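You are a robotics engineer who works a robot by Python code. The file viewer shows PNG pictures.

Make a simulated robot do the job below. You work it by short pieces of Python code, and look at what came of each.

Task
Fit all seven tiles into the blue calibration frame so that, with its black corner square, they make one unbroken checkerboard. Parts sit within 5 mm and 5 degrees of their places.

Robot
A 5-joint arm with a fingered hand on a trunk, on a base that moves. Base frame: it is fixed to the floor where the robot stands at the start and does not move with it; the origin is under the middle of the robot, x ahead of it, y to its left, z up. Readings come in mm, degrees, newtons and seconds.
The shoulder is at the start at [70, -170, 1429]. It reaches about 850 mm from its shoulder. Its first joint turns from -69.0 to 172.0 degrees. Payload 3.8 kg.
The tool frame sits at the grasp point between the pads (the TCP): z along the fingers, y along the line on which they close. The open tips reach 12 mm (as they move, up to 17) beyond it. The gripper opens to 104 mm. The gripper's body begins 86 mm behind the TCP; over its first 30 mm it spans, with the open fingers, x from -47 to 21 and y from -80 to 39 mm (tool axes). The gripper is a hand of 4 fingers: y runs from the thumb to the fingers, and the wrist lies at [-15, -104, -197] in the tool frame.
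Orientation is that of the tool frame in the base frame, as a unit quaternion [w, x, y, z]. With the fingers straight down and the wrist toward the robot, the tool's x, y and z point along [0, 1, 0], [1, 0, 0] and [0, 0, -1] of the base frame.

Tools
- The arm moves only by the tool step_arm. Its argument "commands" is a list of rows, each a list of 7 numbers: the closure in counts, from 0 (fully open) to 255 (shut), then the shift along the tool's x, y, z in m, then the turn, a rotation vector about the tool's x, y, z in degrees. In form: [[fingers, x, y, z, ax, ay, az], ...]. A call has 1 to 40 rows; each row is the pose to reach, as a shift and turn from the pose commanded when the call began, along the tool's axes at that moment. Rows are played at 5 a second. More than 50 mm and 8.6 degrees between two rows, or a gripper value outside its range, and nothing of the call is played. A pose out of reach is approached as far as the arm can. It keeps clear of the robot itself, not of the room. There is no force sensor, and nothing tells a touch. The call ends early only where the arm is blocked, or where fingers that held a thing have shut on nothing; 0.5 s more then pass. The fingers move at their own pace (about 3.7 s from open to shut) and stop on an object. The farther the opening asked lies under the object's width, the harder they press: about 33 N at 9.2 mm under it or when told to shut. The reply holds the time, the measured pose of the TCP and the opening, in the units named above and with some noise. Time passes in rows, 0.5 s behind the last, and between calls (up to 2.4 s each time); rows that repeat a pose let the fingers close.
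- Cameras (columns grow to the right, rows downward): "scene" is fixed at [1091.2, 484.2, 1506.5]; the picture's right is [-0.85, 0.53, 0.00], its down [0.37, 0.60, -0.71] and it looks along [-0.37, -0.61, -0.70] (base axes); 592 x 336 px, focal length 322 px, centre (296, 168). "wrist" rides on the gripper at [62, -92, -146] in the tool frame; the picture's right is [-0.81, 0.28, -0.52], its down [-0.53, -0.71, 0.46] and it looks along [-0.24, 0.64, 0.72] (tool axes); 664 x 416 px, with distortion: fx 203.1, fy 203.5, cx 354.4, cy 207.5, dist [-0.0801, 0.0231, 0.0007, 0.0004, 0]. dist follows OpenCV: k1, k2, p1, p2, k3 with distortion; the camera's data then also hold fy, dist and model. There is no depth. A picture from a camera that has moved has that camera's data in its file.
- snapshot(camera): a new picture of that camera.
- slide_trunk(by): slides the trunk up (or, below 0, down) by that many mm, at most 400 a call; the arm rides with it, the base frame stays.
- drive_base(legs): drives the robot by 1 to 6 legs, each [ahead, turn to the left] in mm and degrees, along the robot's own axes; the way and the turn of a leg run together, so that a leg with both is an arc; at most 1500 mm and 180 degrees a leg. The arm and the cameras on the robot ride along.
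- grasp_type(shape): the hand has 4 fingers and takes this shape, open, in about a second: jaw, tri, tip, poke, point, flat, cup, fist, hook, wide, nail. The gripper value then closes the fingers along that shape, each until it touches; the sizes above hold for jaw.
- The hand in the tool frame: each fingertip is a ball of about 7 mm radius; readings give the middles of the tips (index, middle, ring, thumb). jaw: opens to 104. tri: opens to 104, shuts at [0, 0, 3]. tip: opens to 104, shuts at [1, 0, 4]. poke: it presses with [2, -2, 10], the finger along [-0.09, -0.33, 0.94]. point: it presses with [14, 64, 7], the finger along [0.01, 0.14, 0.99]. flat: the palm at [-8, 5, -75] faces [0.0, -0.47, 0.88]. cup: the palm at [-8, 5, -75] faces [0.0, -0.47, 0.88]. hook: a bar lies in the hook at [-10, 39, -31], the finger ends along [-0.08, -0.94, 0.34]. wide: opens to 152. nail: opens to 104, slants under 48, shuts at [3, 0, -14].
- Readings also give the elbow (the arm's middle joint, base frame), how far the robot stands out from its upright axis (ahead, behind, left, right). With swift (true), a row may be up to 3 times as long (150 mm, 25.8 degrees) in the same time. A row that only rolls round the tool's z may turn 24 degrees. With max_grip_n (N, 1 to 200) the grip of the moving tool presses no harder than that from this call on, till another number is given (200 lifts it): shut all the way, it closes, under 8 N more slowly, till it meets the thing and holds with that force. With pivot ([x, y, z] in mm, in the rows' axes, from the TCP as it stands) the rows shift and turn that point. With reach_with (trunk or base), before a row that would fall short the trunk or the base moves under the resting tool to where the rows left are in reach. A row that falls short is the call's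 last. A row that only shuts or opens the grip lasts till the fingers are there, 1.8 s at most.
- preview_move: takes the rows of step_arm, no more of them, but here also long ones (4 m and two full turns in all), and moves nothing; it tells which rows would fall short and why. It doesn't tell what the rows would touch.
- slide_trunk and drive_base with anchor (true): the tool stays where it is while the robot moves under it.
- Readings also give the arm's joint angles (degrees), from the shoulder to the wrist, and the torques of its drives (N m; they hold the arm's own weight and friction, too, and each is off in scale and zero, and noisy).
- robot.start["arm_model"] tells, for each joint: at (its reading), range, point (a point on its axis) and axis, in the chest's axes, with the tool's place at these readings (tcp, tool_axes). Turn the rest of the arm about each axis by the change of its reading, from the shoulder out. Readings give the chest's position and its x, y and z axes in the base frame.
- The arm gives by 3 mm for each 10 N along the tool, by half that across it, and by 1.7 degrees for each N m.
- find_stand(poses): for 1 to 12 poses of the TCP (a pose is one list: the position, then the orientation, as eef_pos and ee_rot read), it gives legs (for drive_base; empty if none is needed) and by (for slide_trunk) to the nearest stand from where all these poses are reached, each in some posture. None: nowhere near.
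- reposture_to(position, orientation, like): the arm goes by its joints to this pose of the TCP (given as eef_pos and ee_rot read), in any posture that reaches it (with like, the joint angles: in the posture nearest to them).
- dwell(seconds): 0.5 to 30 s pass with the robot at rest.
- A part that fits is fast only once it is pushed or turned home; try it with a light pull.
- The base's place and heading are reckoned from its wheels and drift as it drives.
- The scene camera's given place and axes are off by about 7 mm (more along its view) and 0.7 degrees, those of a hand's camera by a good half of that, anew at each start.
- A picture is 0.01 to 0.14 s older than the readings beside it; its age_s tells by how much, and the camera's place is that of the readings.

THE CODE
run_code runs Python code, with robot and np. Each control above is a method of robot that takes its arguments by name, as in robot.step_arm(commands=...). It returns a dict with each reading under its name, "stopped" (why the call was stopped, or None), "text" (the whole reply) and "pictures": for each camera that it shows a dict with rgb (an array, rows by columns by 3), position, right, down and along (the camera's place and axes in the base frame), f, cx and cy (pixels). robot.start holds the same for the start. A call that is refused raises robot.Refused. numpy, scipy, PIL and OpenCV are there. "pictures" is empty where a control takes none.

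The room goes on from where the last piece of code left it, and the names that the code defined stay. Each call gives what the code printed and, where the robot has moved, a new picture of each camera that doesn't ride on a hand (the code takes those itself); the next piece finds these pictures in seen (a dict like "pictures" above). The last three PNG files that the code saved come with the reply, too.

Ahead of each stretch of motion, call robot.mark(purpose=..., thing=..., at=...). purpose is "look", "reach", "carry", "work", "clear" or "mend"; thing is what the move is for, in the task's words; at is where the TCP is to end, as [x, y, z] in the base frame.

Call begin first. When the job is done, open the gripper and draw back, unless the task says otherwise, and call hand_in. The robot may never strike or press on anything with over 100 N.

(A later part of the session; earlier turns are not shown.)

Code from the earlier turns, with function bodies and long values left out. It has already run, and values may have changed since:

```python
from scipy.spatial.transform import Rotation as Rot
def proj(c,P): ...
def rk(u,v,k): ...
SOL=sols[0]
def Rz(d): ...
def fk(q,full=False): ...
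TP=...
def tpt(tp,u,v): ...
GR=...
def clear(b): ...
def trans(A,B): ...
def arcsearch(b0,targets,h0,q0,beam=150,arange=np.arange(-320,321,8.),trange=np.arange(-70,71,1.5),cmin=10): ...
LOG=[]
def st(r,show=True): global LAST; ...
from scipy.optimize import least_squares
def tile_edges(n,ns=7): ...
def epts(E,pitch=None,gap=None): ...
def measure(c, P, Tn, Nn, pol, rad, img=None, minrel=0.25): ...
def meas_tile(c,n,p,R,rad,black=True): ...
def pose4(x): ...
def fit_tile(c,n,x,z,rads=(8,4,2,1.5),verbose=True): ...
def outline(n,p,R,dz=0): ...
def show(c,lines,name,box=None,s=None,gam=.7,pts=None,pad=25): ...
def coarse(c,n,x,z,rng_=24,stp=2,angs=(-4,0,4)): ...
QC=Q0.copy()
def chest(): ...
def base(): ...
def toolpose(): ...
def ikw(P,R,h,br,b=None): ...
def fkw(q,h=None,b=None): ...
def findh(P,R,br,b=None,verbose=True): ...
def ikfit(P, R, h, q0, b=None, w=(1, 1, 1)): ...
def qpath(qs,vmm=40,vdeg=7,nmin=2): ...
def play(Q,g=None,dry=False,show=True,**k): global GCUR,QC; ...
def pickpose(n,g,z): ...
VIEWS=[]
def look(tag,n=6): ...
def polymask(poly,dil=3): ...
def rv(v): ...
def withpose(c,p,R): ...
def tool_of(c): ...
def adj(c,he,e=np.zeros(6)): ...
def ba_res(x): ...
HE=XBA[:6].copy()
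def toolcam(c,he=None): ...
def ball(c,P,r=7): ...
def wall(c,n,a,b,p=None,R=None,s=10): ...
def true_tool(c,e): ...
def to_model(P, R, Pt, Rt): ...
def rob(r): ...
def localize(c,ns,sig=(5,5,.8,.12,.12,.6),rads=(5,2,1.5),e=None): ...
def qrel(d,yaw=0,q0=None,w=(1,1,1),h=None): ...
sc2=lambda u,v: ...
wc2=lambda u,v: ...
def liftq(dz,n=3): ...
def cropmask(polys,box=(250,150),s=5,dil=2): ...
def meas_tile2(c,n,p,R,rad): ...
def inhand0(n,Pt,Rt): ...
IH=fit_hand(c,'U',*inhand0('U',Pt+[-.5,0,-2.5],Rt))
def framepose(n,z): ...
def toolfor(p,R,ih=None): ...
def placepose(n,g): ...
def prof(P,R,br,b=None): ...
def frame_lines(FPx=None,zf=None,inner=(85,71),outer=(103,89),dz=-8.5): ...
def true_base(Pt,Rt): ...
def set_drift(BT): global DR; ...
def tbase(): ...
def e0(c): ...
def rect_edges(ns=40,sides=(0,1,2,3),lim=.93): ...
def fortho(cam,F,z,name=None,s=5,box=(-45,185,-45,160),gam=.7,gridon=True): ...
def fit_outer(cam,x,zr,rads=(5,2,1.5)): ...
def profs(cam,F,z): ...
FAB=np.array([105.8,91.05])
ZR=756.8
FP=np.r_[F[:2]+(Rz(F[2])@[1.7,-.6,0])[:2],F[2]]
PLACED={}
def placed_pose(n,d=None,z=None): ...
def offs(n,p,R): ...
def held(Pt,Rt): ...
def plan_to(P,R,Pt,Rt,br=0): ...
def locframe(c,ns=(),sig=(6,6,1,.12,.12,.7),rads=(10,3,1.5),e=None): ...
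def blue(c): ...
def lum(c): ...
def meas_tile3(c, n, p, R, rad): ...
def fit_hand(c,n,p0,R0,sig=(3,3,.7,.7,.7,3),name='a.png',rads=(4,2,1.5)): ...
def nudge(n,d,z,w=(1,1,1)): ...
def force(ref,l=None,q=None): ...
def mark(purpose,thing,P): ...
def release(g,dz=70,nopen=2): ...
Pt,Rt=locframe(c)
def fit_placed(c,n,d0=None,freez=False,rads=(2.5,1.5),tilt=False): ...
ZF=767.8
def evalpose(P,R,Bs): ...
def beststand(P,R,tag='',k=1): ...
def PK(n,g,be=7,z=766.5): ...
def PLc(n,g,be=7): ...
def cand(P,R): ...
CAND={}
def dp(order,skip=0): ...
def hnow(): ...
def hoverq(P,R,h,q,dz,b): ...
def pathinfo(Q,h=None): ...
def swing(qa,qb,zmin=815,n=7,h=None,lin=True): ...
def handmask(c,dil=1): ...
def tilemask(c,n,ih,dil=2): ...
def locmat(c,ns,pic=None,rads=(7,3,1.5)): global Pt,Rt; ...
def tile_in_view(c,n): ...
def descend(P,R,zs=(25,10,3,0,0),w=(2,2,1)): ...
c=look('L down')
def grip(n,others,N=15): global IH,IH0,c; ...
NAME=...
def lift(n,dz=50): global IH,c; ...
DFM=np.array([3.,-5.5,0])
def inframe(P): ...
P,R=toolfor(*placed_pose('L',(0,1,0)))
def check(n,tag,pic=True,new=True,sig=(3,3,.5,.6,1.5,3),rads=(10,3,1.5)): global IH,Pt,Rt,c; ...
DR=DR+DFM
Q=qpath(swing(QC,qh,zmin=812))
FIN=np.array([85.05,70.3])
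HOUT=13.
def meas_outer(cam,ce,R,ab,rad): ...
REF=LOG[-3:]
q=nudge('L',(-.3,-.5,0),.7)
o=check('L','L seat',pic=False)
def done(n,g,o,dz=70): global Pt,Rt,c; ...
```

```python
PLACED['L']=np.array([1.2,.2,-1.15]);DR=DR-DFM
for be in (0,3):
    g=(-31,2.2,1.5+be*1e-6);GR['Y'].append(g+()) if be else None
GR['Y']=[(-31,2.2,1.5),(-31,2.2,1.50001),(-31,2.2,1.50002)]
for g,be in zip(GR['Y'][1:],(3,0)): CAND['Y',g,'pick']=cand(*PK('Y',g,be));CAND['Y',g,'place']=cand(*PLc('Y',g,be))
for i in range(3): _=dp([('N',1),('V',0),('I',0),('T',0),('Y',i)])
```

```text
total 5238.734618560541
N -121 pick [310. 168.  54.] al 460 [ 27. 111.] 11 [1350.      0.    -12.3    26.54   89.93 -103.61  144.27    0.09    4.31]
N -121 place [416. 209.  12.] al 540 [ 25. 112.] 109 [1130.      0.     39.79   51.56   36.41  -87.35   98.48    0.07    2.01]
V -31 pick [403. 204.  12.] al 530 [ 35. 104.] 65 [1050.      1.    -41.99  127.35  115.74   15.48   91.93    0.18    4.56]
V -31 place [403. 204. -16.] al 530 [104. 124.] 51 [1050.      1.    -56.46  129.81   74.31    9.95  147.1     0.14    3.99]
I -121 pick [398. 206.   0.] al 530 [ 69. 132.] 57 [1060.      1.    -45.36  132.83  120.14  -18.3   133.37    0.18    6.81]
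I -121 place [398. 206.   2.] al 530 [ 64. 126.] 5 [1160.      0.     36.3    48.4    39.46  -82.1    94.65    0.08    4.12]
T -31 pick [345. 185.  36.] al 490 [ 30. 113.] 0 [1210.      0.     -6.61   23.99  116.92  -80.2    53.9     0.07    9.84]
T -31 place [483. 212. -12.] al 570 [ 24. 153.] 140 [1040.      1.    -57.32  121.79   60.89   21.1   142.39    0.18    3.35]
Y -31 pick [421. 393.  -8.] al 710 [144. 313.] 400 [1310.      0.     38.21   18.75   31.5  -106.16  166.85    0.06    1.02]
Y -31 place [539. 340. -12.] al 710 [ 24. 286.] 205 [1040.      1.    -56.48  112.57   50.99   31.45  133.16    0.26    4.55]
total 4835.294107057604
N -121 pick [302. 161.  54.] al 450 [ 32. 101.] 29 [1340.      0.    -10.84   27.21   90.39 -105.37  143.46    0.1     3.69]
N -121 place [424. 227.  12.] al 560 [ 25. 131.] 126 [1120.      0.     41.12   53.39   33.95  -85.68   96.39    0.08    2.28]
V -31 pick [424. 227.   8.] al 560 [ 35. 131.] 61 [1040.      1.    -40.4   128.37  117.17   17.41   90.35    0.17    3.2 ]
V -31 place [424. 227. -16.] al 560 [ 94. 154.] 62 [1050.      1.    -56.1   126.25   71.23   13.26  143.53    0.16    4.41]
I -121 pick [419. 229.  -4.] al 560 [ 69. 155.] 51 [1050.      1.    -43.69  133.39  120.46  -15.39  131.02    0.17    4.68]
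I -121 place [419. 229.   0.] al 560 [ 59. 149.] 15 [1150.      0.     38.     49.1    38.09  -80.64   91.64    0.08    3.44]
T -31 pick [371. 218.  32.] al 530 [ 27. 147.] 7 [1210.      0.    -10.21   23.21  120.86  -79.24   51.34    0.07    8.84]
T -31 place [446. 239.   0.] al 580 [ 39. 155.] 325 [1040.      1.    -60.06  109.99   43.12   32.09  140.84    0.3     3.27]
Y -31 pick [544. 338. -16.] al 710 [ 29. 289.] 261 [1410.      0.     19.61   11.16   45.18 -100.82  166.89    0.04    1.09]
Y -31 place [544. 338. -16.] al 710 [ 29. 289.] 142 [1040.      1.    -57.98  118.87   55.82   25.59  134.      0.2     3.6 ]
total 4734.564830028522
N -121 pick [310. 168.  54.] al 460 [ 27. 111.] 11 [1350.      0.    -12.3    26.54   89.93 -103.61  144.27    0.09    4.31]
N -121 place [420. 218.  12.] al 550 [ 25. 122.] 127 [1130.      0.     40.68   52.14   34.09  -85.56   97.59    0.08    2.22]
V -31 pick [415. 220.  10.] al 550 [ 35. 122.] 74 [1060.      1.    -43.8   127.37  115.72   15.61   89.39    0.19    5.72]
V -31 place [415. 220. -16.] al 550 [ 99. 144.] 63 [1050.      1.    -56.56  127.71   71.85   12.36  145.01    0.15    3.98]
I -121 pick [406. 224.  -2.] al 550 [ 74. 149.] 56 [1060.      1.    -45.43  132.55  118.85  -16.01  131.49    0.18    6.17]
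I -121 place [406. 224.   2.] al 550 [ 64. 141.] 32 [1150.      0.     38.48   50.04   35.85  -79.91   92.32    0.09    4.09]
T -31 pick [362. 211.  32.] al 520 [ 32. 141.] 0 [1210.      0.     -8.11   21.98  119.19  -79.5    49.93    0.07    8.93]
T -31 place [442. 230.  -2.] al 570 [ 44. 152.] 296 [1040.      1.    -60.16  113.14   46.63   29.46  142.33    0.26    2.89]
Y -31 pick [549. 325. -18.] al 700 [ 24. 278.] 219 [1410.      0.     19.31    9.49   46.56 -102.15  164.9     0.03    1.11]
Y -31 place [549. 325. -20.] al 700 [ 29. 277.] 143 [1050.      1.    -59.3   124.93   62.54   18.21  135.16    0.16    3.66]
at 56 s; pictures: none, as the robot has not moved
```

```python
GR['I']=[(-121,5,2.05),(-31,4.98,2)]
g=GR['I'][1];CAND['I',g,'pick']=cand(*PK('I',g));CAND['I',g,'place']=cand(*PLc('I',g))
_=dp([('N',0),('V',0),('I',0),('T',0),('Y',2)])
_=dp([('V',0),('I',0),('N',0),('T',0),('Y',2)])
_=dp([('N',0),('I',1),('V',0),('T',0),('Y',2)])
_=dp([('I',0),('V',0),('N',0),('T',0),('Y',2)])
```

```text
total 4588.2943215010055
N -31 pick [340. 210. -10.] al 510 [149. 121.] 80 [1220.      0.     -1.29  -15.59  111.64  -75.74  -14.78    0.04    5.7 ]
N -31 place [466. 187. -14.] al 540 [ 34. 121.] 74 [1050.      1.    -58.19  132.99   73.6     8.69  151.99    0.13    3.56]
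V -31 pick [390. 188.  14.] al 510 [35. 86.] 62 [1050.      1.    -42.47  128.13  115.01   14.7    93.89    0.18    3.48]
V -31 place [390. 188. -16.] al 510 [109. 104.] 43 [1050.      1.    -56.56  132.13   76.43    7.76  149.42    0.13    3.87]
I -121 pick [385. 190.   2.] al 510 [ 69. 117.] 50 [1070.      1.    -47.91  134.62  119.49  -20.47  136.39    0.17    6.81]
I -121 place [381. 192.   4.] al 510 [ 69. 113.] 20 [1170.      0.     36.53   48.04   37.09  -81.1    96.37    0.09    4.58]
T -31 pick [350. 183.  36.] al 490 [ 25. 111.] 23 [1200.      0.     -6.49   23.92  119.1   -82.48   53.82    0.07   10.27]
T -31 place [420. 207.  -2.] al 540 [ 54. 134.] 307 [1050.      1.    -60.57  115.55   51.36   24.56  144.76    0.23    2.39]
Y -31 pick [545. 327. -18.] al 700 [ 29. 278.] 196 [1410.      0.     20.61    9.44   44.52 -101.38  164.82    0.03    0.91]
Y -31 place [549. 325. -20.] al 700 [ 29. 277.] 143 [1050.      1.    -59.3   124.93   62.54   18.21  135.16    0.16    3.66]
total 4766.424888013684
V -31 pick [403. 204.  12.] al 530 [ 35. 104.] 65 [1050.      1.    -41.99  127.35  115.74   15.48   91.93    0.18    4.56]
V -31 place [412. 200. -16.] al 530 [ 94. 124.] 57 [1060.      1.    -56.23  128.41   76.56    7.85  145.69    0.15    4.61]
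I -121 pick [421. 196.  -2.] al 530 [ 49. 123.] 54 [1050.      1.    -43.78  135.38  125.24  -21.28  134.52    0.17    4.73]
I -121 place [430. 192.   0.] al 530 [ 34. 110.] 3 [1230.      0.     29.16   44.22   40.    -76.49   99.7     0.11    4.48]
N -31 pick [412. 189.  -4.] al 520 [ 59. 114.] 48 [1220.      0.    -16.21  -14.35  126.14  -74.28  -11.94    0.04    4.77]
N -31 place [453. 182. -12.] al 530 [ 39. 113.] 142 [1060.      1.    -59.6   131.95   72.61    7.96  152.71    0.13    3.02]
T -31 pick [332. 180.  36.] al 480 [ 40. 111.] 0 [1210.      0.     -4.19   23.7   114.41  -79.89   52.93    0.07    9.47]
T -31 place [420. 207.  -2.] al 540 [ 54. 134.] 307 [1050.      1.    -60.57  115.55   51.36   24.56  144.76    0.23    2.39]
Y -31 pick [545. 327. -18.] al 700 [ 29. 278.] 196 [1410.      0.     20.61    9.44   44.52 -101.38  164.82    0.03    0.91]
Y -31 place [549. 325. -20.] al 700 [ 29. 277.] 143 [1050.      1.    -59.3   124.93   62.54   18.21  135.16    0.16    3.66]
total 4828.932034384181
N -31 pick [355. 181.  34.] al 490 [ 23. 110.] 32 [1260.      0.    -36.27   37.35  123.64  -56.45   65.17    0.04    3.95]
N -31 place [474. 216. -12.] al 570 [ 34. 153.] 117 [1050.      1.    -58.77  127.95   67.54   13.59  148.67    0.15    3.36]
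I -31 pick [438. 221.   4.] al 560 [ 29. 130.] 0 [1060.      1.    -53.39  133.81   90.29   54.95   57.44    0.11    3.64]
I -31 place [433. 223. -10.] al 560 [ 69. 147.] 137 [1040.      1.    -57.71  118.75   56.74   24.13  141.03    0.2     3.78]
V -31 pick [424. 227.   8.] al 560 [ 35. 131.] 61 [1040.      1.    -40.4   128.37  117.17   17.41   90.35    0.17    3.2 ]
V -31 place [424. 227. -16.] al 560 [ 94. 154.] 62 [1050.      1.    -56.1   126.25   71.23   13.26  143.53    0.16    4.41]
T -31 pick [362. 222.  30.] al 530 [ 41. 144.] 0 [1220.      0.     -7.83   20.62  117.13  -76.95   47.39    0.06    8.02]
T -31 place [441. 241.   0.] al 580 [ 44. 157.] 339 [1030.      1.    -60.3   110.84   41.32   33.8   141.72    0.28    2.65]
Y -31 pick [549. 325. -18.] al 700 [ 24. 278.] 219 [1410.      0.     19.31    9.49   46.56 -102.15  164.9     0.03    1.11]
Y -31 place [549. 325. -20.] al 700 [ 29. 277.] 143 [1050.      1.    -59.3   124.93   62.54   18.21  135.16    0.16    3.66]
total 4936.329220778566
I -121 pick [403. 204.   2.] al 530 [ 59. 123.] 90 [1090.      1.    -49.53  128.82  119.93  -21.8   130.46    0.21   12.83]
I -121 place [398. 206.   2.] al 530 [ 64. 126.] 5 [1160.      0.     36.3    48.4    39.46  -82.1    94.65    0.08    4.12]
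V -31 pick [403. 204.  12.] al 530 [ 35. 104.] 65 [1050.      1.    -41.99  127.35  115.74   15.48   91.93    0.18    4.56]
V -31 place [412. 200. -16.] al 530 [ 94. 124.] 57 [1060.      1.    -56.23  128.41   76.56    7.85  145.69    0.15    4.61]
N -31 pick [426. 194.  -6.] al 530 [ 54. 121.] 113 [1210.      0.    -17.45  -16.38  128.88  -76.36  -15.34    0.05    3.27]
N -31 place [466. 187. -14.] al 540 [ 34. 121.] 74 [1050.      1.    -58.19  132.99   73.6     8.69  151.99    0.13    3.56]
T -31 pick [345. 185.  36.] al 490 [ 30. 113.] 0 [1210.      0.     -6.61   23.99  116.92  -80.2    53.9     0.07    9.84]
T -31 place [420. 207.  -2.] al 540 [ 54. 134.] 307 [1050.      1.    -60.57  115.55   51.36   24.56  144.76    0.23    2.39]
Y -31 pick [545. 327. -18.] al 700 [ 29. 278.] 196 [1410.      0.     20.61    9.44   44.52 -101.38  164.82    0.03    0.91]
Y -31 place [549. 325. -20.] al 700 [ 29. 277.] 143 [1050.      1.    -59.3   124.93   62.54   18.21  135.16    0.16    3.66]
at 56 s; pictures: none, as the robot has not moved
```

```python
def PLm(n,g,be=7): P,R=PLc(n,g,be);return inframe(P),R
print(tbase(),clear(tbase()))
H=arcsearch(tbase(),[PK('N',GR['N'][0]),PLm('N',GR['N'][0]),PK('V',GR['V'][0]),PLm('V',GR['V'][0])],hnow(),QC,beam=120,arange=np.arange(-200,201,5.))
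```

```text
[408.93 207.12  10.89] (np.float64(33.382369157259404), np.float64(108.23546658818152))
cost 757
(np.float64(-20.0), np.float64(17.0)) [390.1 200.5  27.9] al 522 clear 10 129 [1260.      0.    -37.02   31.64  126.13  -55.51   55.15    0.03    2.68]
(np.float64(90.0), np.float64(-41.5)) [477.5 211.4 -13.6] al 567 clear 33 148 [1050.      1.    -57.77  129.65   71.29   11.13  148.95    0.14    4.  ]
(np.float64(-55.0), np.float64(23.0)) [422.9 213.5   9.4] al 547 clear 27 117 [1050.      1.    -42.11  128.55  118.16   14.54   90.66    0.18    3.87]
(np.float64(5.0), np.float64(-28.0)) [427.8 213.1 -18.6] al 549 clear 91 136 [1050.      1.    -55.18  129.72   77.07    9.15  144.85    0.14    3.91]
at 56 s; pictures: none, as the robot has not moved
```

```python
def go_pick(n,g,leg,br,gopen,be=7,z=765.5,hover=50,others=None):
    global P,R,c,Q
    P,R=PK(n,g,be,z);mark('reach',NAME[n],P)
    if leg is not None:
        r=st(robot.drive_base(legs=leg),False);print(r['stopped'],tbase(),clear(tbase()))
    s=findh(P,R,br,tbase());h,q,_=min(s,key=lambda t:abs(t[0]-H[0][5][0]))
    qh=hoverq(P,R,h,q,hover,tbase());Q=qpath(swing(QC,qh,h=h));A=pathinfo(Q,h);print(A.round()[::3])
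    if A[:,2].min()>805 and fk(QC)[0][2]+h>815:
        st(robot.slide_trunk(by=h-hnow()),False)
        if play(Q,g=gopen) is None: return
        c=look(n+' hover');locmat(c,others,'a.png')
H=arcsearch(tbase(),[PK('N',GR['N'][0]),PLm('N',GR['N'][0]),PK('V',GR['V'][0])],hnow(),QC,beam=120,arange=np.arange(-200,201,5.),cmin=20)
if H[0][5][1]==0 and H[0][5][3]>0: go_pick('N',GR['N'][0],[[float(H[0][0]),float(H[0][1])]],0,85,others='NT')
```

```text
cost 650
(np.float64(-50.0), np.float64(21.5)) [362.7 188.8  32.4] al 500 clear 22 119 [1260.      0.    -36.6    36.49  124.17  -55.93   63.18    0.04    3.49]
(np.float64(115.0), np.float64(-46.0)) [473.2 207.  -13.6] al 562 clear 35 142 [1050.      1.    -57.95  130.42   71.68   10.63  149.73    0.14    3.87]
(np.float64(-65.0), np.float64(24.5)) [408.7 208.6  10.9] al 537 clear 34 110 [1050.      1.    -42.33  128.3   116.18   15.49   91.57    0.18    3.71]
None [362.88 188.39  31.75] (np.float64(22.678783698937707), np.float64(119.27630715399987))
findh [(np.float64(1267.034648095437), array([-35.37,  34.22, 122.55, -55.02,  60.3 ]), np.float64(-0.036303926236815))]
hover ori err [-0.   -0.   -0.   -1.35 -0.23  0.86]
[[1064. -185.  921. 1101. 1110.    6.]
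 [1072. -158.  903. 1074. 1081.   10.]
 [1063. -110.  884. 1053. 1055.   13.]
 [1030.  -48.  866. 1040. 1034.   13.]
 [ 966.   22.  846. 1035. 1019.   11.]
 [ 868.   76.  828. 1037. 1010.    8.]
 [ 788.   91.  815. 1049. 1007.    7.]]
{'stopped': None, 'clock': 63.6, 'eef_pos': [788.6, 87.5, 814.9], 'ee_rot': [-0.035, 0.699, 0.713, 0.048], 'grip_width': 69.2, 'fingertips': [[9.1, 41.3, 4.0], [-7.3, 42.0, 4.1], [-25.0, -7.4, -55.4], [-0.5, -42.8, 2.3]], 'joint angles': [-37.7, 41.9, 0.0, 131.8, 0.0, -62.4, 68.2], "joints allow a turn about the tool's z of": [0.0, 0.0], 'trunk travel left (down, up)': [-719.0, 221.0], 'robot x, y, heading': [361.3, 189.3, 31.5], 'chest position': [363.8, 187.7, 1267.4]}
meas-model [-0.33 -1.58 -0.96] [-0.07  0.12  0.33] dq [-0.03  0.03 -0.3   0.41 -0.31] stopped None
loc [ 4.4   1.03 -0.46  0.13  0.01  0.05] {'N': 67, 'T': 91} rms 0.39
a.png (238, 116, 395, 335) 5
at 64 s; pictures: scene, a.png
```

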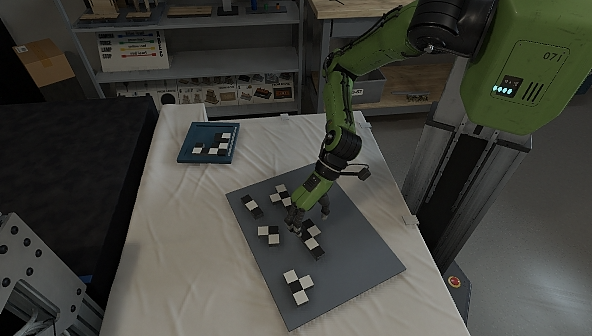

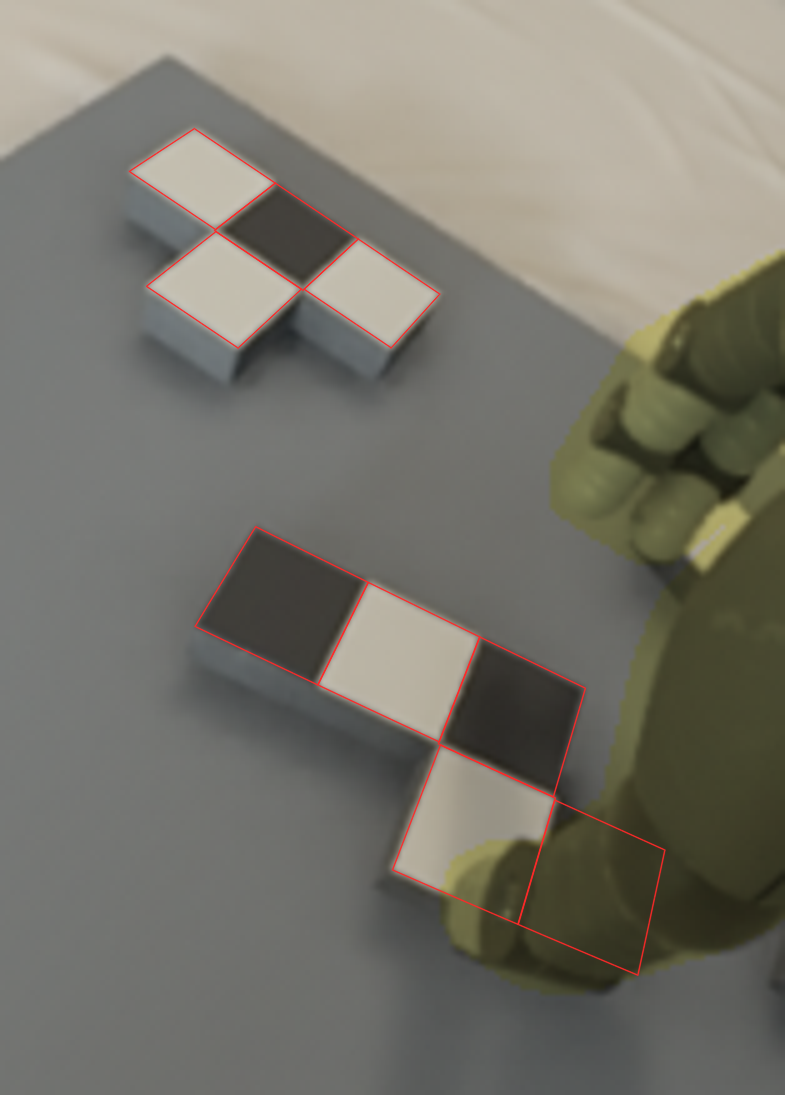

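```python
def take(n,g,others,be=7,z=765.8,N=10,tol=1.5,dy=0):
    global P,R,c
    TP[n]=tile_in_view(c,n);P,R=PK(n,g,be,z);P=P+R[:,1]*dy
    play(descend(P,R,(38,22,9,2,0)),show=False);c=look(n+' down');locmat(c,n+others,'a.png',rads=(3,1.5))
    e=R.T@(Pt-P);print('err tool axes',e,Rot.from_matrix(R.T@Rt).as_rotvec(degrees=True))
    if np.abs(e[:2]).max()>tol or abs((Pt-P)[2])>.8: print('not closed');return False
    grip(n,others,N);return True
GR['N'][0]=(-31,1.88,3.5)
if take('N',GR['N'][0],'T',dy=1): lift('N')
```

```text
N vs map [-0.02 -0.    0.05]
move [ -2.73   0.69 -46.95] final err [ 0.   -0.    0.    0.2   0.07 -0.21]
meas-model [-0.19  0.23 -2.32] [ 0.08  0.12 -0.04] dq [ 0.2  -0.52 -0.33  0.13 -0.46] stopped None
loc [ 3.31  0.73 -0.77  0.11  0.05 -0.03] {'N': 48, 'T': 91} rms 0.47
a.png (247, 84, 422, 323) 4
err tool axes [ 1.38 -1.12  0.81] [0.36 0.24 0.15]
{'stopped': None, 'clock': 66.9, 'eef_pos': [786.2, 89.6, 766.3], 'ee_rot': [-0.045, 0.695, 0.717, 0.042], 'grip_width': 50.0, 'fingertips': [[7.7, 31.6, 4.1], [-9.4, 32.4, 4.1], [-24.6, -6.7, -62.9], [-0.3, -34.1, 2.6]], 'joint angles': [-35.6, 33.9, 0.0, 123.0, 0.0, -55.3, 60.1], "joints allow a turn about the tool's z of": [0.0, 0.0], 'trunk travel left (down, up)': [-719.0, 221.0], 'robot x, y, heading': [361.3, 189.3, 31.5], 'chest position': [363.8, 187.6, 1267.4]}
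meas-model [ 0.01 -0.07 -2.62] [ 0.    0.04 -0.04] dq [ 0.2  -0.52 -0.43  0.23 -0.46] stopped None
loc [ 3.22  0.35 -0.27  0.11  0.22  0.1 ] {'T': 91} rms 0.39
inhand [-0.25 -1.44 -0.3   0.06  0.48  0.65] sd [0.09 0.2  0.3  0.27 0.28 0.18] 123 0 rms 0.27
a.png (262, 168, 421, 326) 6
tile z 766.5862640764971 tips below top [4.5, 6.5, -58.5, 3.5]
meas-model [ 0.41 -0.47 -2.01] [-0.32  0.18  0.09] dq [ 0.26 -0.38 -0.27 -0.14 -0.76] stopped None
49.6 [[7.7, 31.6, 4.1], [-9.4, 32.4, 4.1], [-24.2, -4.6, -65.6], [-0.3, -34.1, 2.6]]
inhand [-0.14 -0.15 -0.15 -0.12  0.02 -0.27] sd [0.12 0.3  0.48 0.34 0.43 0.26] 122 0 rms 0.26
a.png (262, 168, 421, 326) 6
at 68 s; pictures: scene, a.png
```

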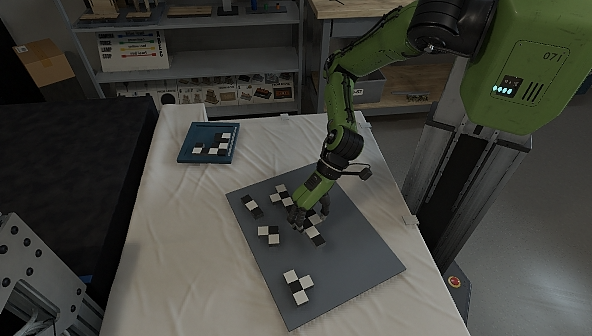

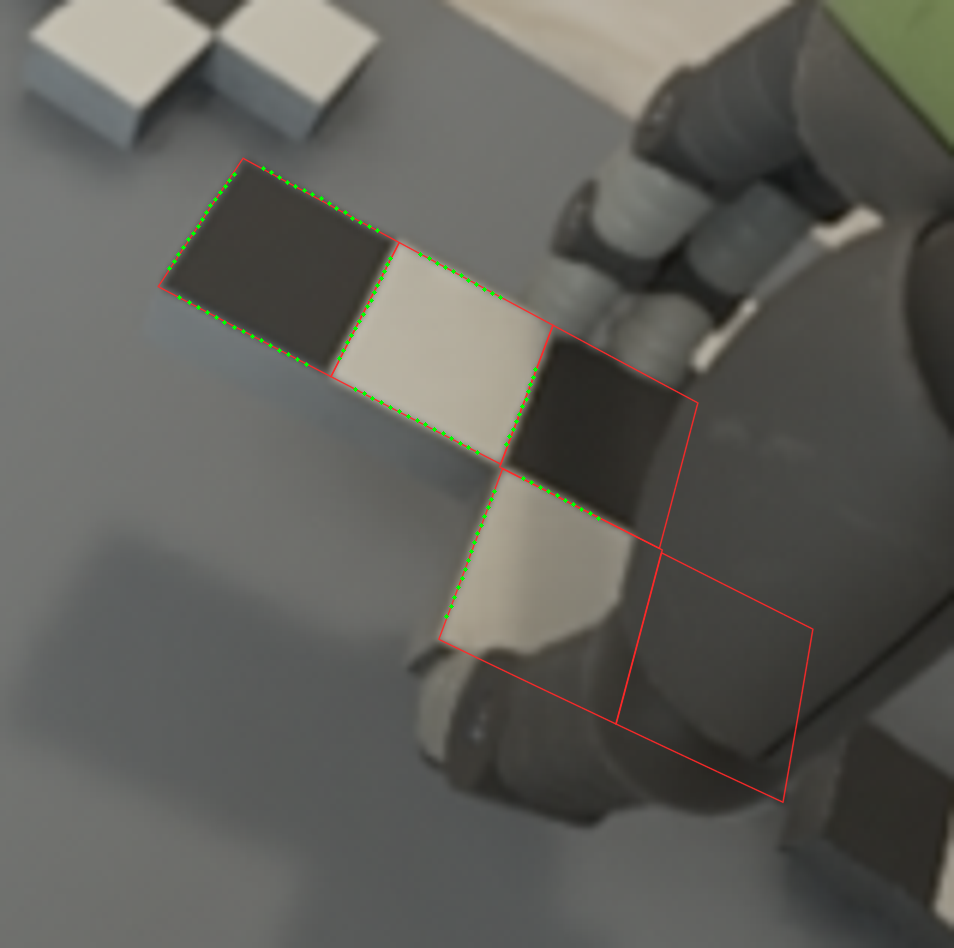

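```python
def go_place(n,d,leg,br,hguess,hover=35):
    global P,R,c,Q,DR
    P,R=toolfor(*placed_pose(n,d))
    if leg is not None:
        r=st(robot.drive_base(legs=leg),False);print(r['stopped'],tbase(),clear(tbase()))
        DR=DR+DFM
    s=findh(P,R,br,tbase())
    if not s: prof(P,R,br,tbase());return False
    h,q,_=min(s,key=lambda t:abs(t[0]-hguess))
    if h<1025: prof(P,R,br,tbase());return False
    up=hnow()-h;print('trunk above',up)
    if up<hover+10: st(robot.slide_trunk(by=hover+10-up),False)
    Q=qpath(swing(QC,q,zmin=810));A=pathinfo(Q);print(A.round()[::3])
    if A[:,2].min()<800 or play(Q) is None: return False
    if up>hover+20: st(robot.slide_trunk(by=hover-up),False)
    return True
IH0=IH
P,R=toolfor(*placed_pose('N',(2,1,0)))
H=arcsearch(tbase(),[(inframe(P),R),PK('V',GR['V'][0]),PLm('V',GR['V'][0])],hnow(),QC,beam=120,arange=np.arange(-200,201,5.),cmin=18)
```

```text
cost 605
(np.float64(120.0), np.float64(-46.0)) [481.2 205.6 -14.3] al 564 clear 28 144 [1050.      1.    -58.18  130.83   71.67   11.24  149.2     0.13    3.75]
(np.float64(-65.0), np.float64(24.5)) [416.7 207.8  10.2] al 540 clear 28 110 [1050.      1.    -42.27  128.74  117.67   14.41   91.41    0.18    3.52]
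(np.float64(0.0), np.float64(-28.0)) [416.7 207.8 -17.8] al 540 clear 97 129 [1050.      1.    -55.37  130.06   77.      8.71  145.88    0.14    4.09]
at 68 s; pictures: none, as the robot has not moved
```

```python
if go_place('N',(2,1,0),[[120,-46]],1,1050,hover=40):
    check('N','N over');
    for m in PLACED: fit_placed(c,m)
    q,by=plan_to(*toolfor(*placed_pose('N',(2.5,1.5,0))),Pt,Rt,1)
    fortho(adj(c,HE,c['e']),FP,ZF,'b.png',gam=.55)
```

```text
None [479.79 207.36 -14.51] (np.float64(31.065306582485803), np.float64(144.57473245701638))
findh [(np.float64(1043.4898574542087), array([-57.68, 131.33,  71.12,  12.22, 149.45]), np.float64(-0.131308668203313))]
trunk above 224.01014254579127
[[ 714. -180.  824. 1056. 1013.    8.]
 [ 761. -268.  857. 1139. 1028.   13.]
 [ 792. -372.  892. 1232. 1057.   14.]
 [ 831. -459.  940. 1313. 1113.   12.]
 [ 915. -445.  987. 1360. 1180.    7.]]
{'stopped': None, 'clock': 74.0, 'eef_pos': [922.1, -435.5, 988.5], 'ee_rot': [-0.032, 0.873, 0.484, 0.046], 'grip_width': 49.5, 'fingertips': [[9.4, 32.7, 3.6], [-7.9, 32.1, 4.0], [-25.0, -3.7, -65.9], [-0.1, -34.5, 2.7]], 'joint angles': [-58.1, 131.9, 0.0, 71.1, 0.0, 11.9, 149.9], "joints allow a turn about the tool's z of": [0.0, 0.0], 'trunk travel left (down, up)': [-720.0, 220.0], 'robot x, y, heading': [477.3, 203.6, -14.7], 'chest position': [477.5, 205.1, 1267.4]}
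meas-model [ 2.64  0.44 -2.67] [-0.22  0.31  0.01] dq [-0.42  0.57 -0.02 -0.32  0.45] stopped None
inhand [ 0.21 -0.25  0.19 -0.16  1.29 -0.5 ] sd [0.09 0.23 0.36 0.3  0.37 0.22] 123 0 rms 0.39
locframe [ 7.72 -0.91 -0.7   0.03 -0.03  0.25] [114] [66, 3, 42, 3] rms px 0.11
HELD OFF [-4.23  2.6  38.69  0.2   1.11  0.65]
a.png (177, 168, 421, 416) 4
U placed [  0.14  -1.09  -0.31 767.8    0.    -0.  ] sd [0.03 0.03 0.06 0.01 0.01 0.01] 115 0.46
L placed [  1.11  -0.44  -1.11 767.8    0.     0.  ] sd [0.04 0.03 0.06 0.01 0.01 0.01] 135 0.3
findh [(np.float64(1056.1986654422076), array([-59.23, 131.37,  70.64,  11.12, 149.51]), np.float64(-0.13268525424963246))]
q [-59.3  131.39  70.62  11.11 149.55] [-0.    0.    0.    0.   -0.02  0.01] trunk by -27.801334557792416
at 77 s; pictures: scene, a.png, b.png
```

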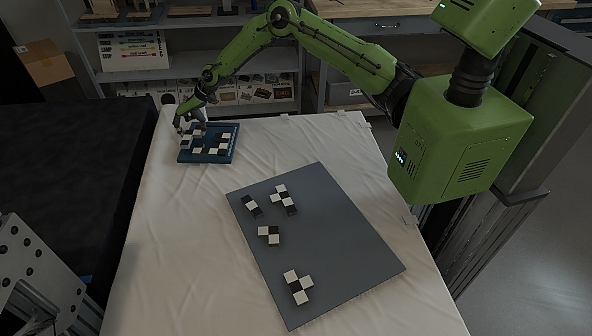

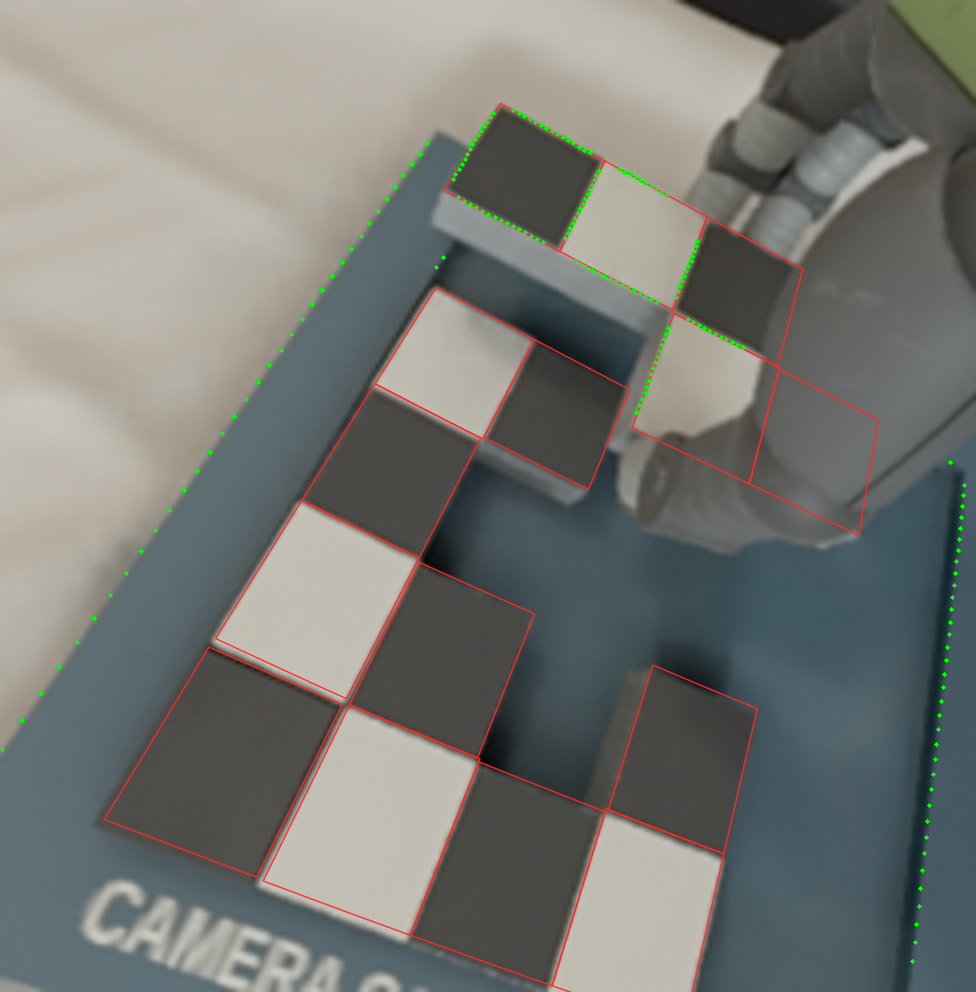

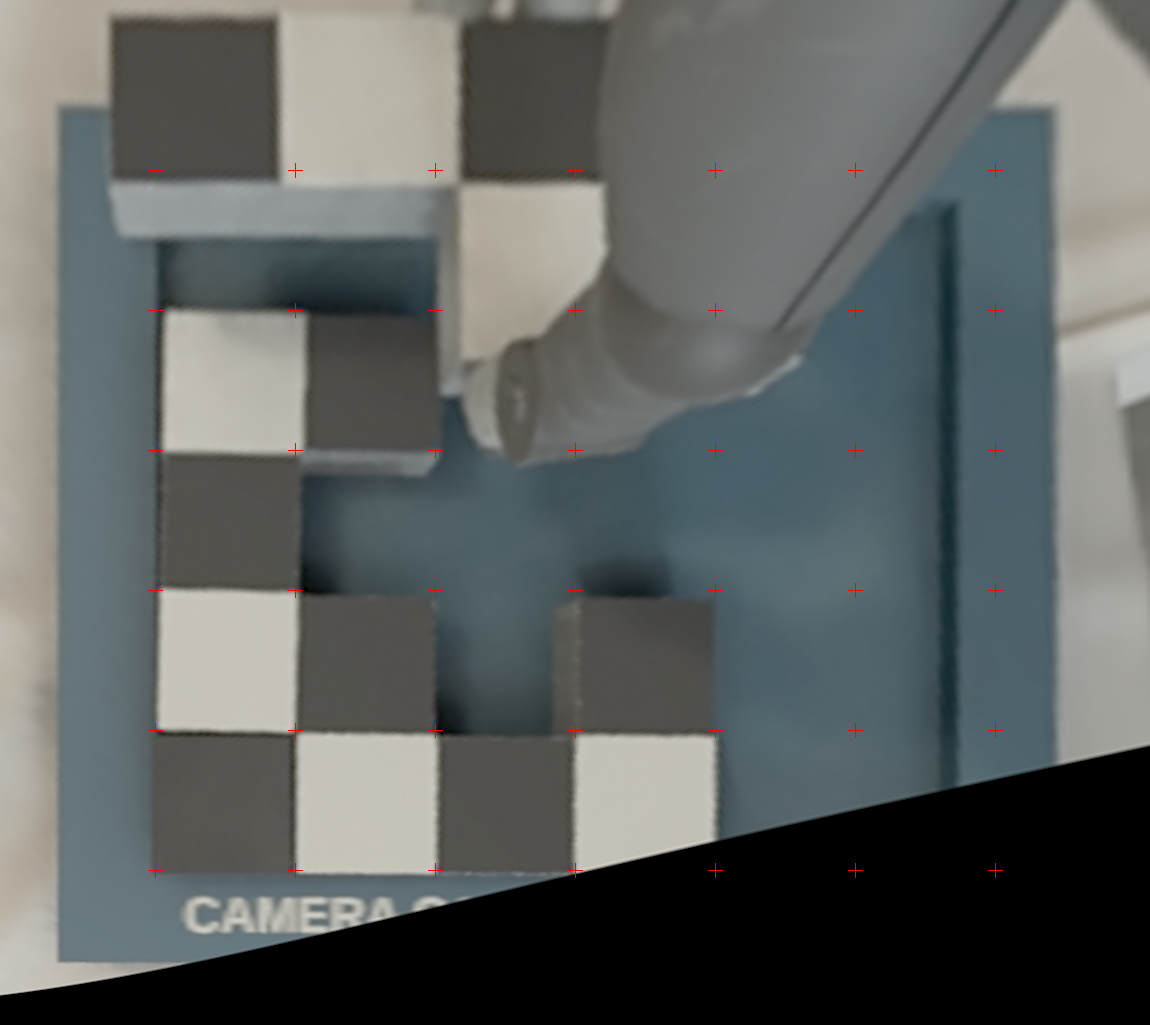

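```python
def rect_edges(ns=90,sides=(0,1,2,3),lim=.97):
    E=[]
    for k in sides:
        du,dv=[(1,0),(0,1),(-1,0),(0,-1)][k]
        for s in np.linspace(-lim,lim,ns):E.append((du-dv*s,dv+du*s,du,dv))
    return np.array(E,float)
def tile_obs(cam,n,ps,rad,present):
    E,m,nn=meas_tile2(cam,n,*ps,rad);occ=set([(0,0)]).union(*[SOL[k][3] for k in present if k!=n]);k,a,b=SOL[n][:3]
    if n=='I':k,a,b=3,5,3
    nb=np.array([rk(e[0]+.5*e[2],e[1]+.5*e[3],k) for e in E]).reshape(-1,2).round().astype(int)+[a,b]
    keep=np.array([not(e[4]==1 and e[5]==0 and tuple(t) in occ) for e,t in zip(E,nb)],bool);return E[keep],m[keep],nn[keep]
def frame_ba(spec):
    vs=[[v for v in VIEWS if v['tag']==t][-1] for t,_ in spec];ns=sorted(set(''.join(s for _,s in spec)));ce=np.r_[tpt(FP,2.5,2),ZR];RF=Rz(FP[2]);ob=[]
    for v,(t,s) in zip(vs,spec):
        cam=adj(v,HE,v['e']);P_,E,m,nn=meas_outer(cam,ce,RF,FAB,2);loc=(P_-ce)@RF;inner=np.abs(loc[:,:2]/FAB).max(1)<.95;low=loc[:,2]<-1
        ob.append((E,m,nn,inner,low,[(n,)+tile_obs(cam,n,placed_pose(n),2.5,s) for n in s]))
    def f(x):
        out=[];tp=x[6:6+3*len(ns)].reshape(-1,3);es=x[6+3*len(ns):].reshape(-1,6)
        for v,e,(E,m,nn,inner,low,tl) in zip(vs,es,ob):
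            cam=adj(v,HE,e);X=np.c_[E[:,:2]*np.where(inner[:,None],x[2:4],x[:2]),-x[5]*low]@RF.T+ce
            out.append(rob(((proj(cam,X)-m)*nn).sum(1)/np.where(inner|low,.6,.3)))
            for n,E_,m_,nn_ in tl:
                p,R_=placed_pose(n,tp[ns.index(n)],x[4]);out.append(rob(((proj(cam,epts(E_)@R_.T+p)-m_)*nn_).sum(1)/.25))
            out.append(e[2:5]/[2,.2,.2])
        return np.concatenate(out)
    r=least_squares(f,np.r_[FAB,FIN,ZF,HOUT,np.ravel([PLACED[n] for n in ns]),np.ravel([v['e'] for v in vs])]);x=r.x;sd=np.sqrt(np.diag(np.linalg.pinv(r.jac.T@r.jac)))
    print('FAB,FIN,ZF,HOUT',x[:6],sd[:6],'rms',np.sqrt(np.mean(r.fun**2)));print(dict(zip(ns,x[6:6+3*len(ns)].reshape(-1,3))));print(x[6+3*len(ns):].reshape(-1,6));return x,ns
x,ns=frame_ba([('U over',''),('U seat3',''),('U done','U'),('L over',''),('L low','U'),('L done','UL'),('N over','UL')])
```

```text
FAB,FIN,ZF,HOUT [105.13  90.16  84.4   70.15 766.68  15.2 ] [0.09 0.07 0.08 0.07 0.13 0.42] rms 0.4166710523055894
{'L': array([ 1.56,  0.12, -1.15]), 'U': array([ 0.52, -0.46, -0.29])}
[[ 0.76 -2.45 -2.13 -0.03  0.06 -0.16]
 [ 1.1  -2.73 -1.72  0.04 -0.02 -0.04]
 [ 1.53 -3.3  -2.94  0.05  0.08 -0.06]
 [ 2.8  -2.02 -2.18 -0.02 -0.17 -0.07]
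 [ 3.49 -2.49 -2.61 -0.12 -0.19 -0.13]
 [ 2.51 -1.45 -1.09 -0.07  0.07 -0.1 ]
 [ 7.97 -1.62 -2.03  0.04 -0.05  0.25]]
at 77 s; pictures: none, as the robot has not moved
```

```python
FAB=x[:2].copy();FIN=x[2:4].copy();ZR=758.6;ZF=768.5;HOUT=14.5
PLACED['L']=x[6:9].copy();PLACED['U']=x[9:12].copy()
def locframe(c,ns=None,sig=(10,10,1.5,.2,.2,1),rads=(10,3,1.5),e=None):
    ns=list(PLACED) if ns is None else ns
    ei=e0(c) if e is None else np.array(e);e=ei.copy();lum(c);ce=np.r_[tpt(FP,2.5,2),ZR];RF=Rz(FP[2])
    for rad in rads:
        cam=adj(c,HE,e);P_,E,m,nn=meas_outer(cam,ce,RF,FAB,rad);Ps=[P_];ms=[m];nns=[nn]
        if rad<5:
            for n in ns:
                p,R=placed_pose(n);E_,m,nn=tile_obs(cam,n,(p,R),rad,PLACED);Ps.append(epts(E_)@R.T+p);ms.append(m);nns.append(nn)
        cnt=[len(m) for m in ms];Ps,ms,nns=map(np.vstack,(Ps,ms,nns))
        r=least_squares(lambda e:np.r_[rob(((proj(adj(c,HE,e),Ps)-ms)*nns).sum(1)/(.4 if rad<5 else 3)),(e-ei)/sig],e);e=r.x
    print('locframe',e,cnt,[int(((E[:,2]==a)&(E[:,3]==b)).sum()) for a,b in [(1,0),(0,1),(-1,0),(0,-1)]],'rms px',(.4*np.sqrt(np.mean(r.fun**2))).round(2));c['e']=e;c['pts']=ms
    return true_tool(c,e)
o=check('N','',new=False,pic=False)
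q,by=plan_to(*toolfor(*placed_pose('N',(3,1.5,0))),Pt,Rt,1)
play(qpath([q]),show=False)
o=check('N','N low');REF=LOG[-3:]
```

```text
inhand [ 0.21 -0.25  0.19 -0.16  1.29 -0.5 ] sd [0.09 0.23 0.36 0.3  0.37 0.22] 123 0 rms 0.39
locframe [ 8.   -1.63 -0.27  0.06 -0.02  0.25] [260, 115, 135] [146, 10, 96, 8] rms px 0.11
HELD OFF [-3.78  3.21 38.42  0.17  1.13  0.64]
findh [(np.float64(1057.1854116538884), array([-59.21, 131.29,  70.84,  10.91, 149.41]), np.float64(-0.13321177380961866))]
q [-59.28 131.31  70.81  10.9  149.45] [-0.    0.    0.    0.   -0.02  0.01] trunk by -26.814588346111577
meas-model [ 1.5  0.9 -0. ] [0.17 0.22 0.37] dq [-0.02  0.39 -0.61  0.9   0.15] stopped None
inhand [ 0.08 -0.05  0.43 -0.15  1.17 -0.45] sd [0.09 0.23 0.36 0.3  0.37 0.21] 123 0 rms 0.38
locframe [ 9.27 -0.4  -0.65  0.06  0.04  0.09] [258, 117, 135] [148, 10, 92, 8] rms px 0.12
HELD OFF [ 3.08  1.67 24.9  -0.22  0.16  0.29]
a.png (163, 168, 421, 416) 4
at 78 s; pictures: scene, a.png
```

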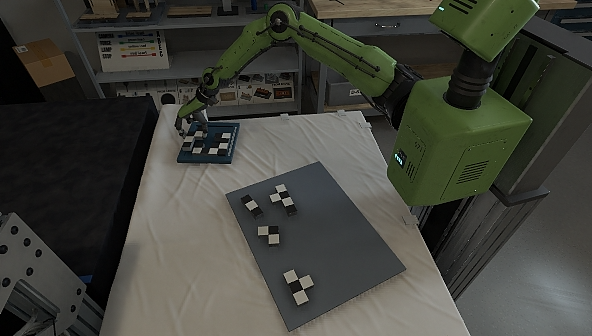

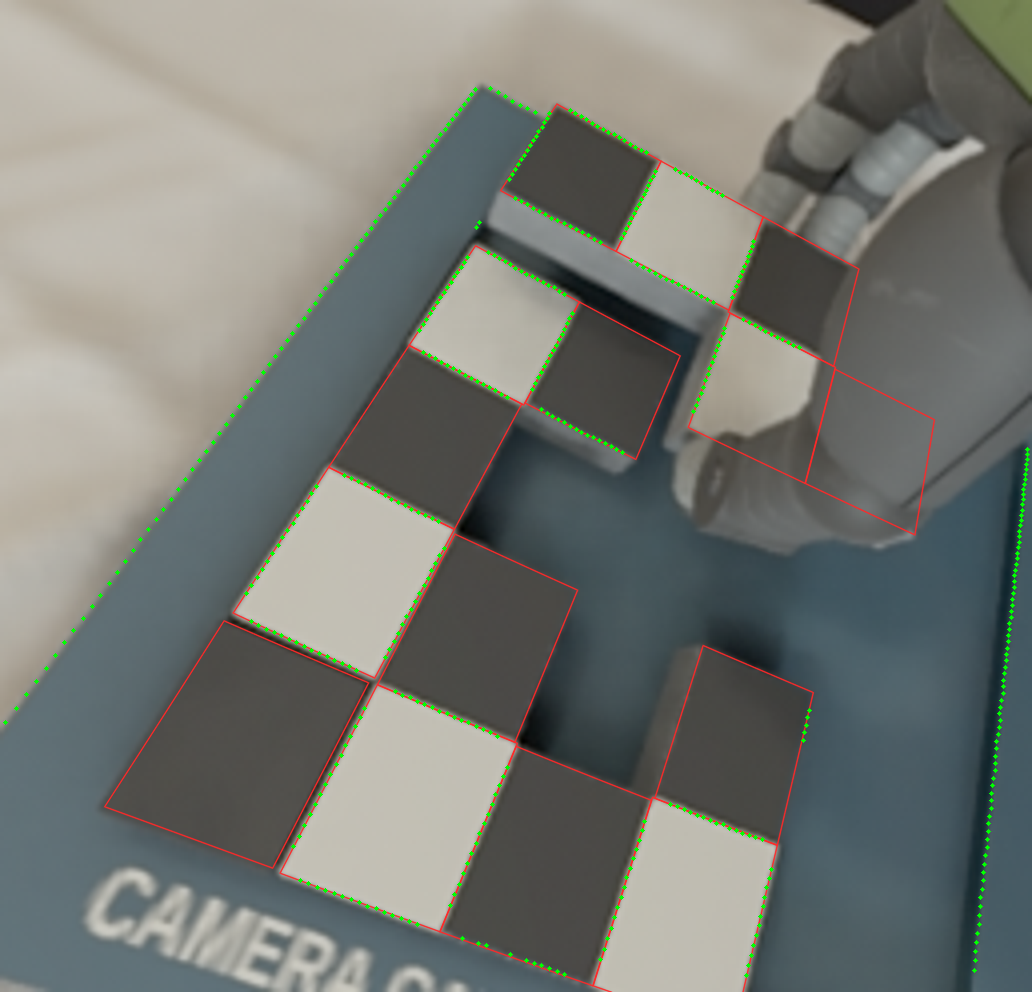

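```python
st(robot.slide_trunk(by=-(o[2]-9)),False);print('force',force(REF));o=check('N','N mid',pic=False)
q=nudge('N',(-.1,-.1,0),8.3);qm=(q+QC)/2;play([qm,q,q],show=False);print('force',force(REF))
def check(n,tag,pic=True,new=True,sig=(3,3,.5,.6,1.5,3),rads=(10,3,1.5),moved=''):
    global IH,Pt,Rt,c
    if new:c=look(tag,8)
    mh=handmask(c);c['mask']=mh;IH=fit_hand(c,n,*IH0,sig=sig,name=None);c['mask']=mh|tilemask(c,n,IH);c['IH']=IH
    Pt,Rt=locframe(c,[m for m in PLACED if m not in moved],rads=rads);o=offs(n,*held(Pt,Rt));print('HELD OFF',o);set_drift(true_base(Pt,Rt)[0])
    for m in moved: PLACED[m]=fit_placed(c,m,rads=(3,1.5))[:3]
    if pic:
        cam=adj(c,HE,c['e'])
        show(cam,outline(n,*held(Pt,Rt))+sum([outline(m,*placed_pose(m)) for m in PLACED],[]),'a.png',pts=c['hpts'],gam=.6)
    return o
o=check('N','N mid2',moved='L');fit_placed(c,'U')
```

```text
force [-0.1  -1.06  1.79]
inhand [ 0.12 -0.16  0.22  0.15  1.05 -0.34] sd [0.11 0.25 0.38 0.31 0.37 0.22] 112 0 rms 0.33
locframe [ 9.43 -1.34 -0.77  0.08  0.02  0.15] [251, 106, 119] [134, 25, 92, 0] rms px 0.11
HELD OFF [ 3.15  1.9   8.58 -0.21 -0.24  0.06]
nudge [ 0.08  3.82 -0.31] ori err [-0.02  0.08 -0.06] dq [ 0.51 -0.21  1.19 -0.92 -0.08]
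meas-model [1.22 0.48 1.31] [0.01 0.19 0.16] dq [-0.23  0.49 -0.5   0.53  0.33] stopped None
force [ 1.57 -1.31  1.05]
inhand [ 0.03 -0.08  0.3   0.15  1.02 -0.46] sd [0.09 0.23 0.35 0.3  0.36 0.22] 123 0 rms 0.34
locframe [ 9.6  -0.43 -1.72  0.1  -0.01  0.11] [255, 118] [131, 34, 90, 0] rms px 0.12
HELD OFF [-0.07 -0.3   8.12 -0.24  0.25  0.09]
L placed [  0.36  -0.16   0.12 768.5    0.    -0.  ] sd [0.04 0.03 0.06 0.01 0.01 0.01] 116 0.37
a.png (199, 168, 421, 416) 4
U placed [  0.51  -0.49  -0.34 768.5    0.    -0.  ] sd [0.03 0.03 0.05 0.01 0.01 0.01] 118 0.47
at 79 s; pictures: scene, a.png
```

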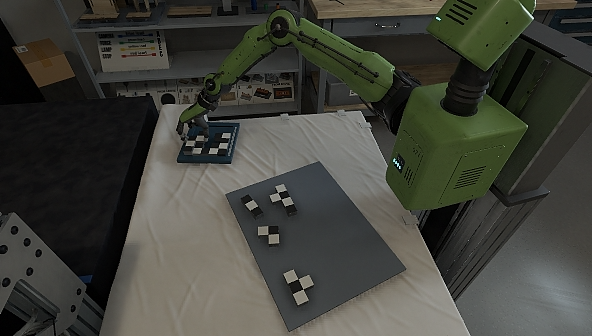

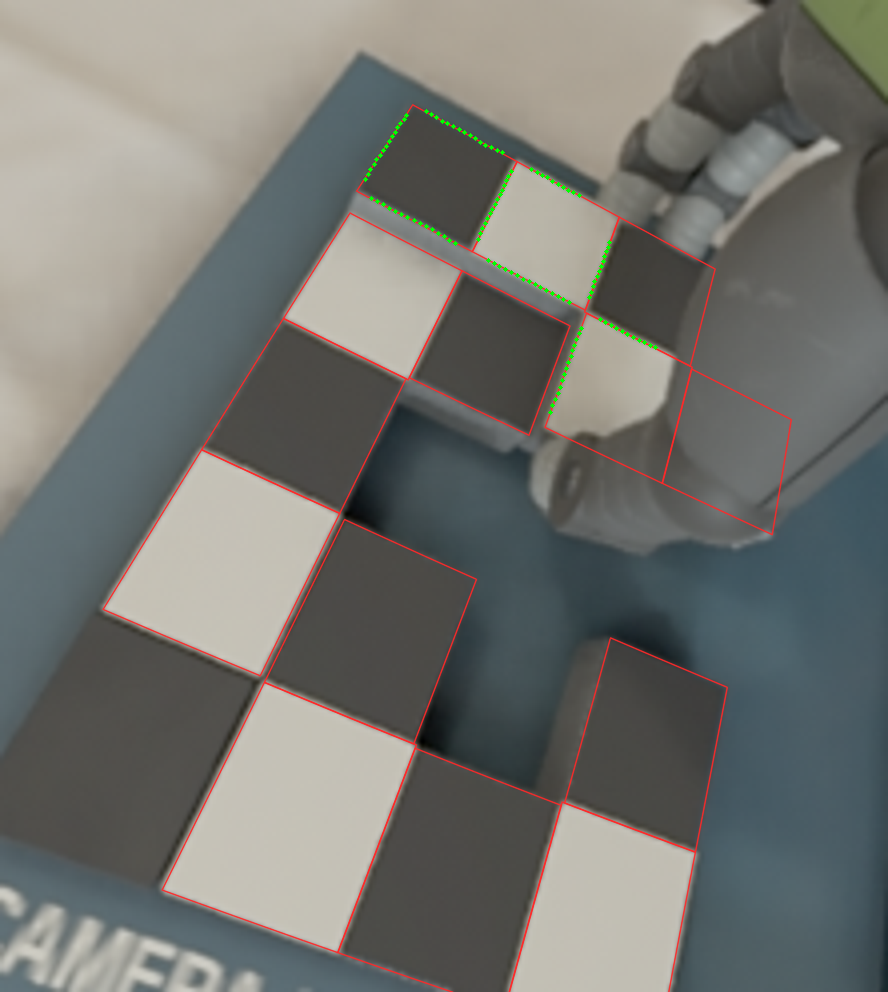

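```python
st(robot.slide_trunk(by=-(o[2]-2.6)),False);print('force',force(REF));o=check('N','N in',moved='L')
def done(n,g,o,dz=70):
    global c,Pt,Rt
    mark('clear',NAME[n],toolpose()[0]+[0,0,dz]);release(g,dz);old=list(PLACED);PLACED[n]=np.array([o[0],o[1],o[5]])
    c=look(n+' done',8);c['mask']=handmask(c);Pt,Rt=locframe(c,old);set_drift(true_base(Pt,Rt)[0])
    for m in old: fit_placed(c,m)
    PLACED[n]=fit_placed(c,n)[:3];fit_placed(c,n,freez=True,tilt=True)
    fortho(adj(c,HE,c['e']),FP,ZF,'b.png',gam=.55)
qs=[];q=QC
for z in (6,10,18,21,15): q,e=qrel([0,0,z],q0=q);print(q,e)
```

```text
force [ 0.59 -2.01  2.93]
inhand [ 0.01 -0.04  0.46  0.05  1.01 -0.4 ] sd [0.09 0.23 0.36 0.3  0.36 0.22] 123 0 rms 0.36
locframe [ 9.09 -1.3  -0.33 -0.06 -0.01  0.13] [252, 111] [127, 35, 90, 0] rms px 0.12
HELD OFF [-0.08  0.01  3.04 -0.11  0.27  0.13]
L placed [  0.13  -0.43   0.12 768.5    0.    -0.  ] sd [0.04 0.03 0.06 0.01 0.01 0.01] 113 0.37
a.png (197, 168, 421, 416) 4
[-57.74 130.58  72.09  10.79 148.75] [ 0.   -0.   -0.   -0.16  0.58 -0.42]
[-56.09 129.73  72.13  12.25 147.79] [ 0.   -0.   -0.   -0.24  0.98 -0.72]
[-53.29 128.36  71.85  15.23 146.29] [ 0.   -0.   -0.   -0.33  1.81 -1.33]
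[-50.39 127.1   70.95  19.22 145.01] [ 0.   -0.   -0.   -0.2   2.11 -1.54]
[-48.55 126.45  70.01  22.26 144.41] [ 0.   -0.   -0.   -0.03  1.45 -1.06]
at 80 s; pictures: scene, a.png
```

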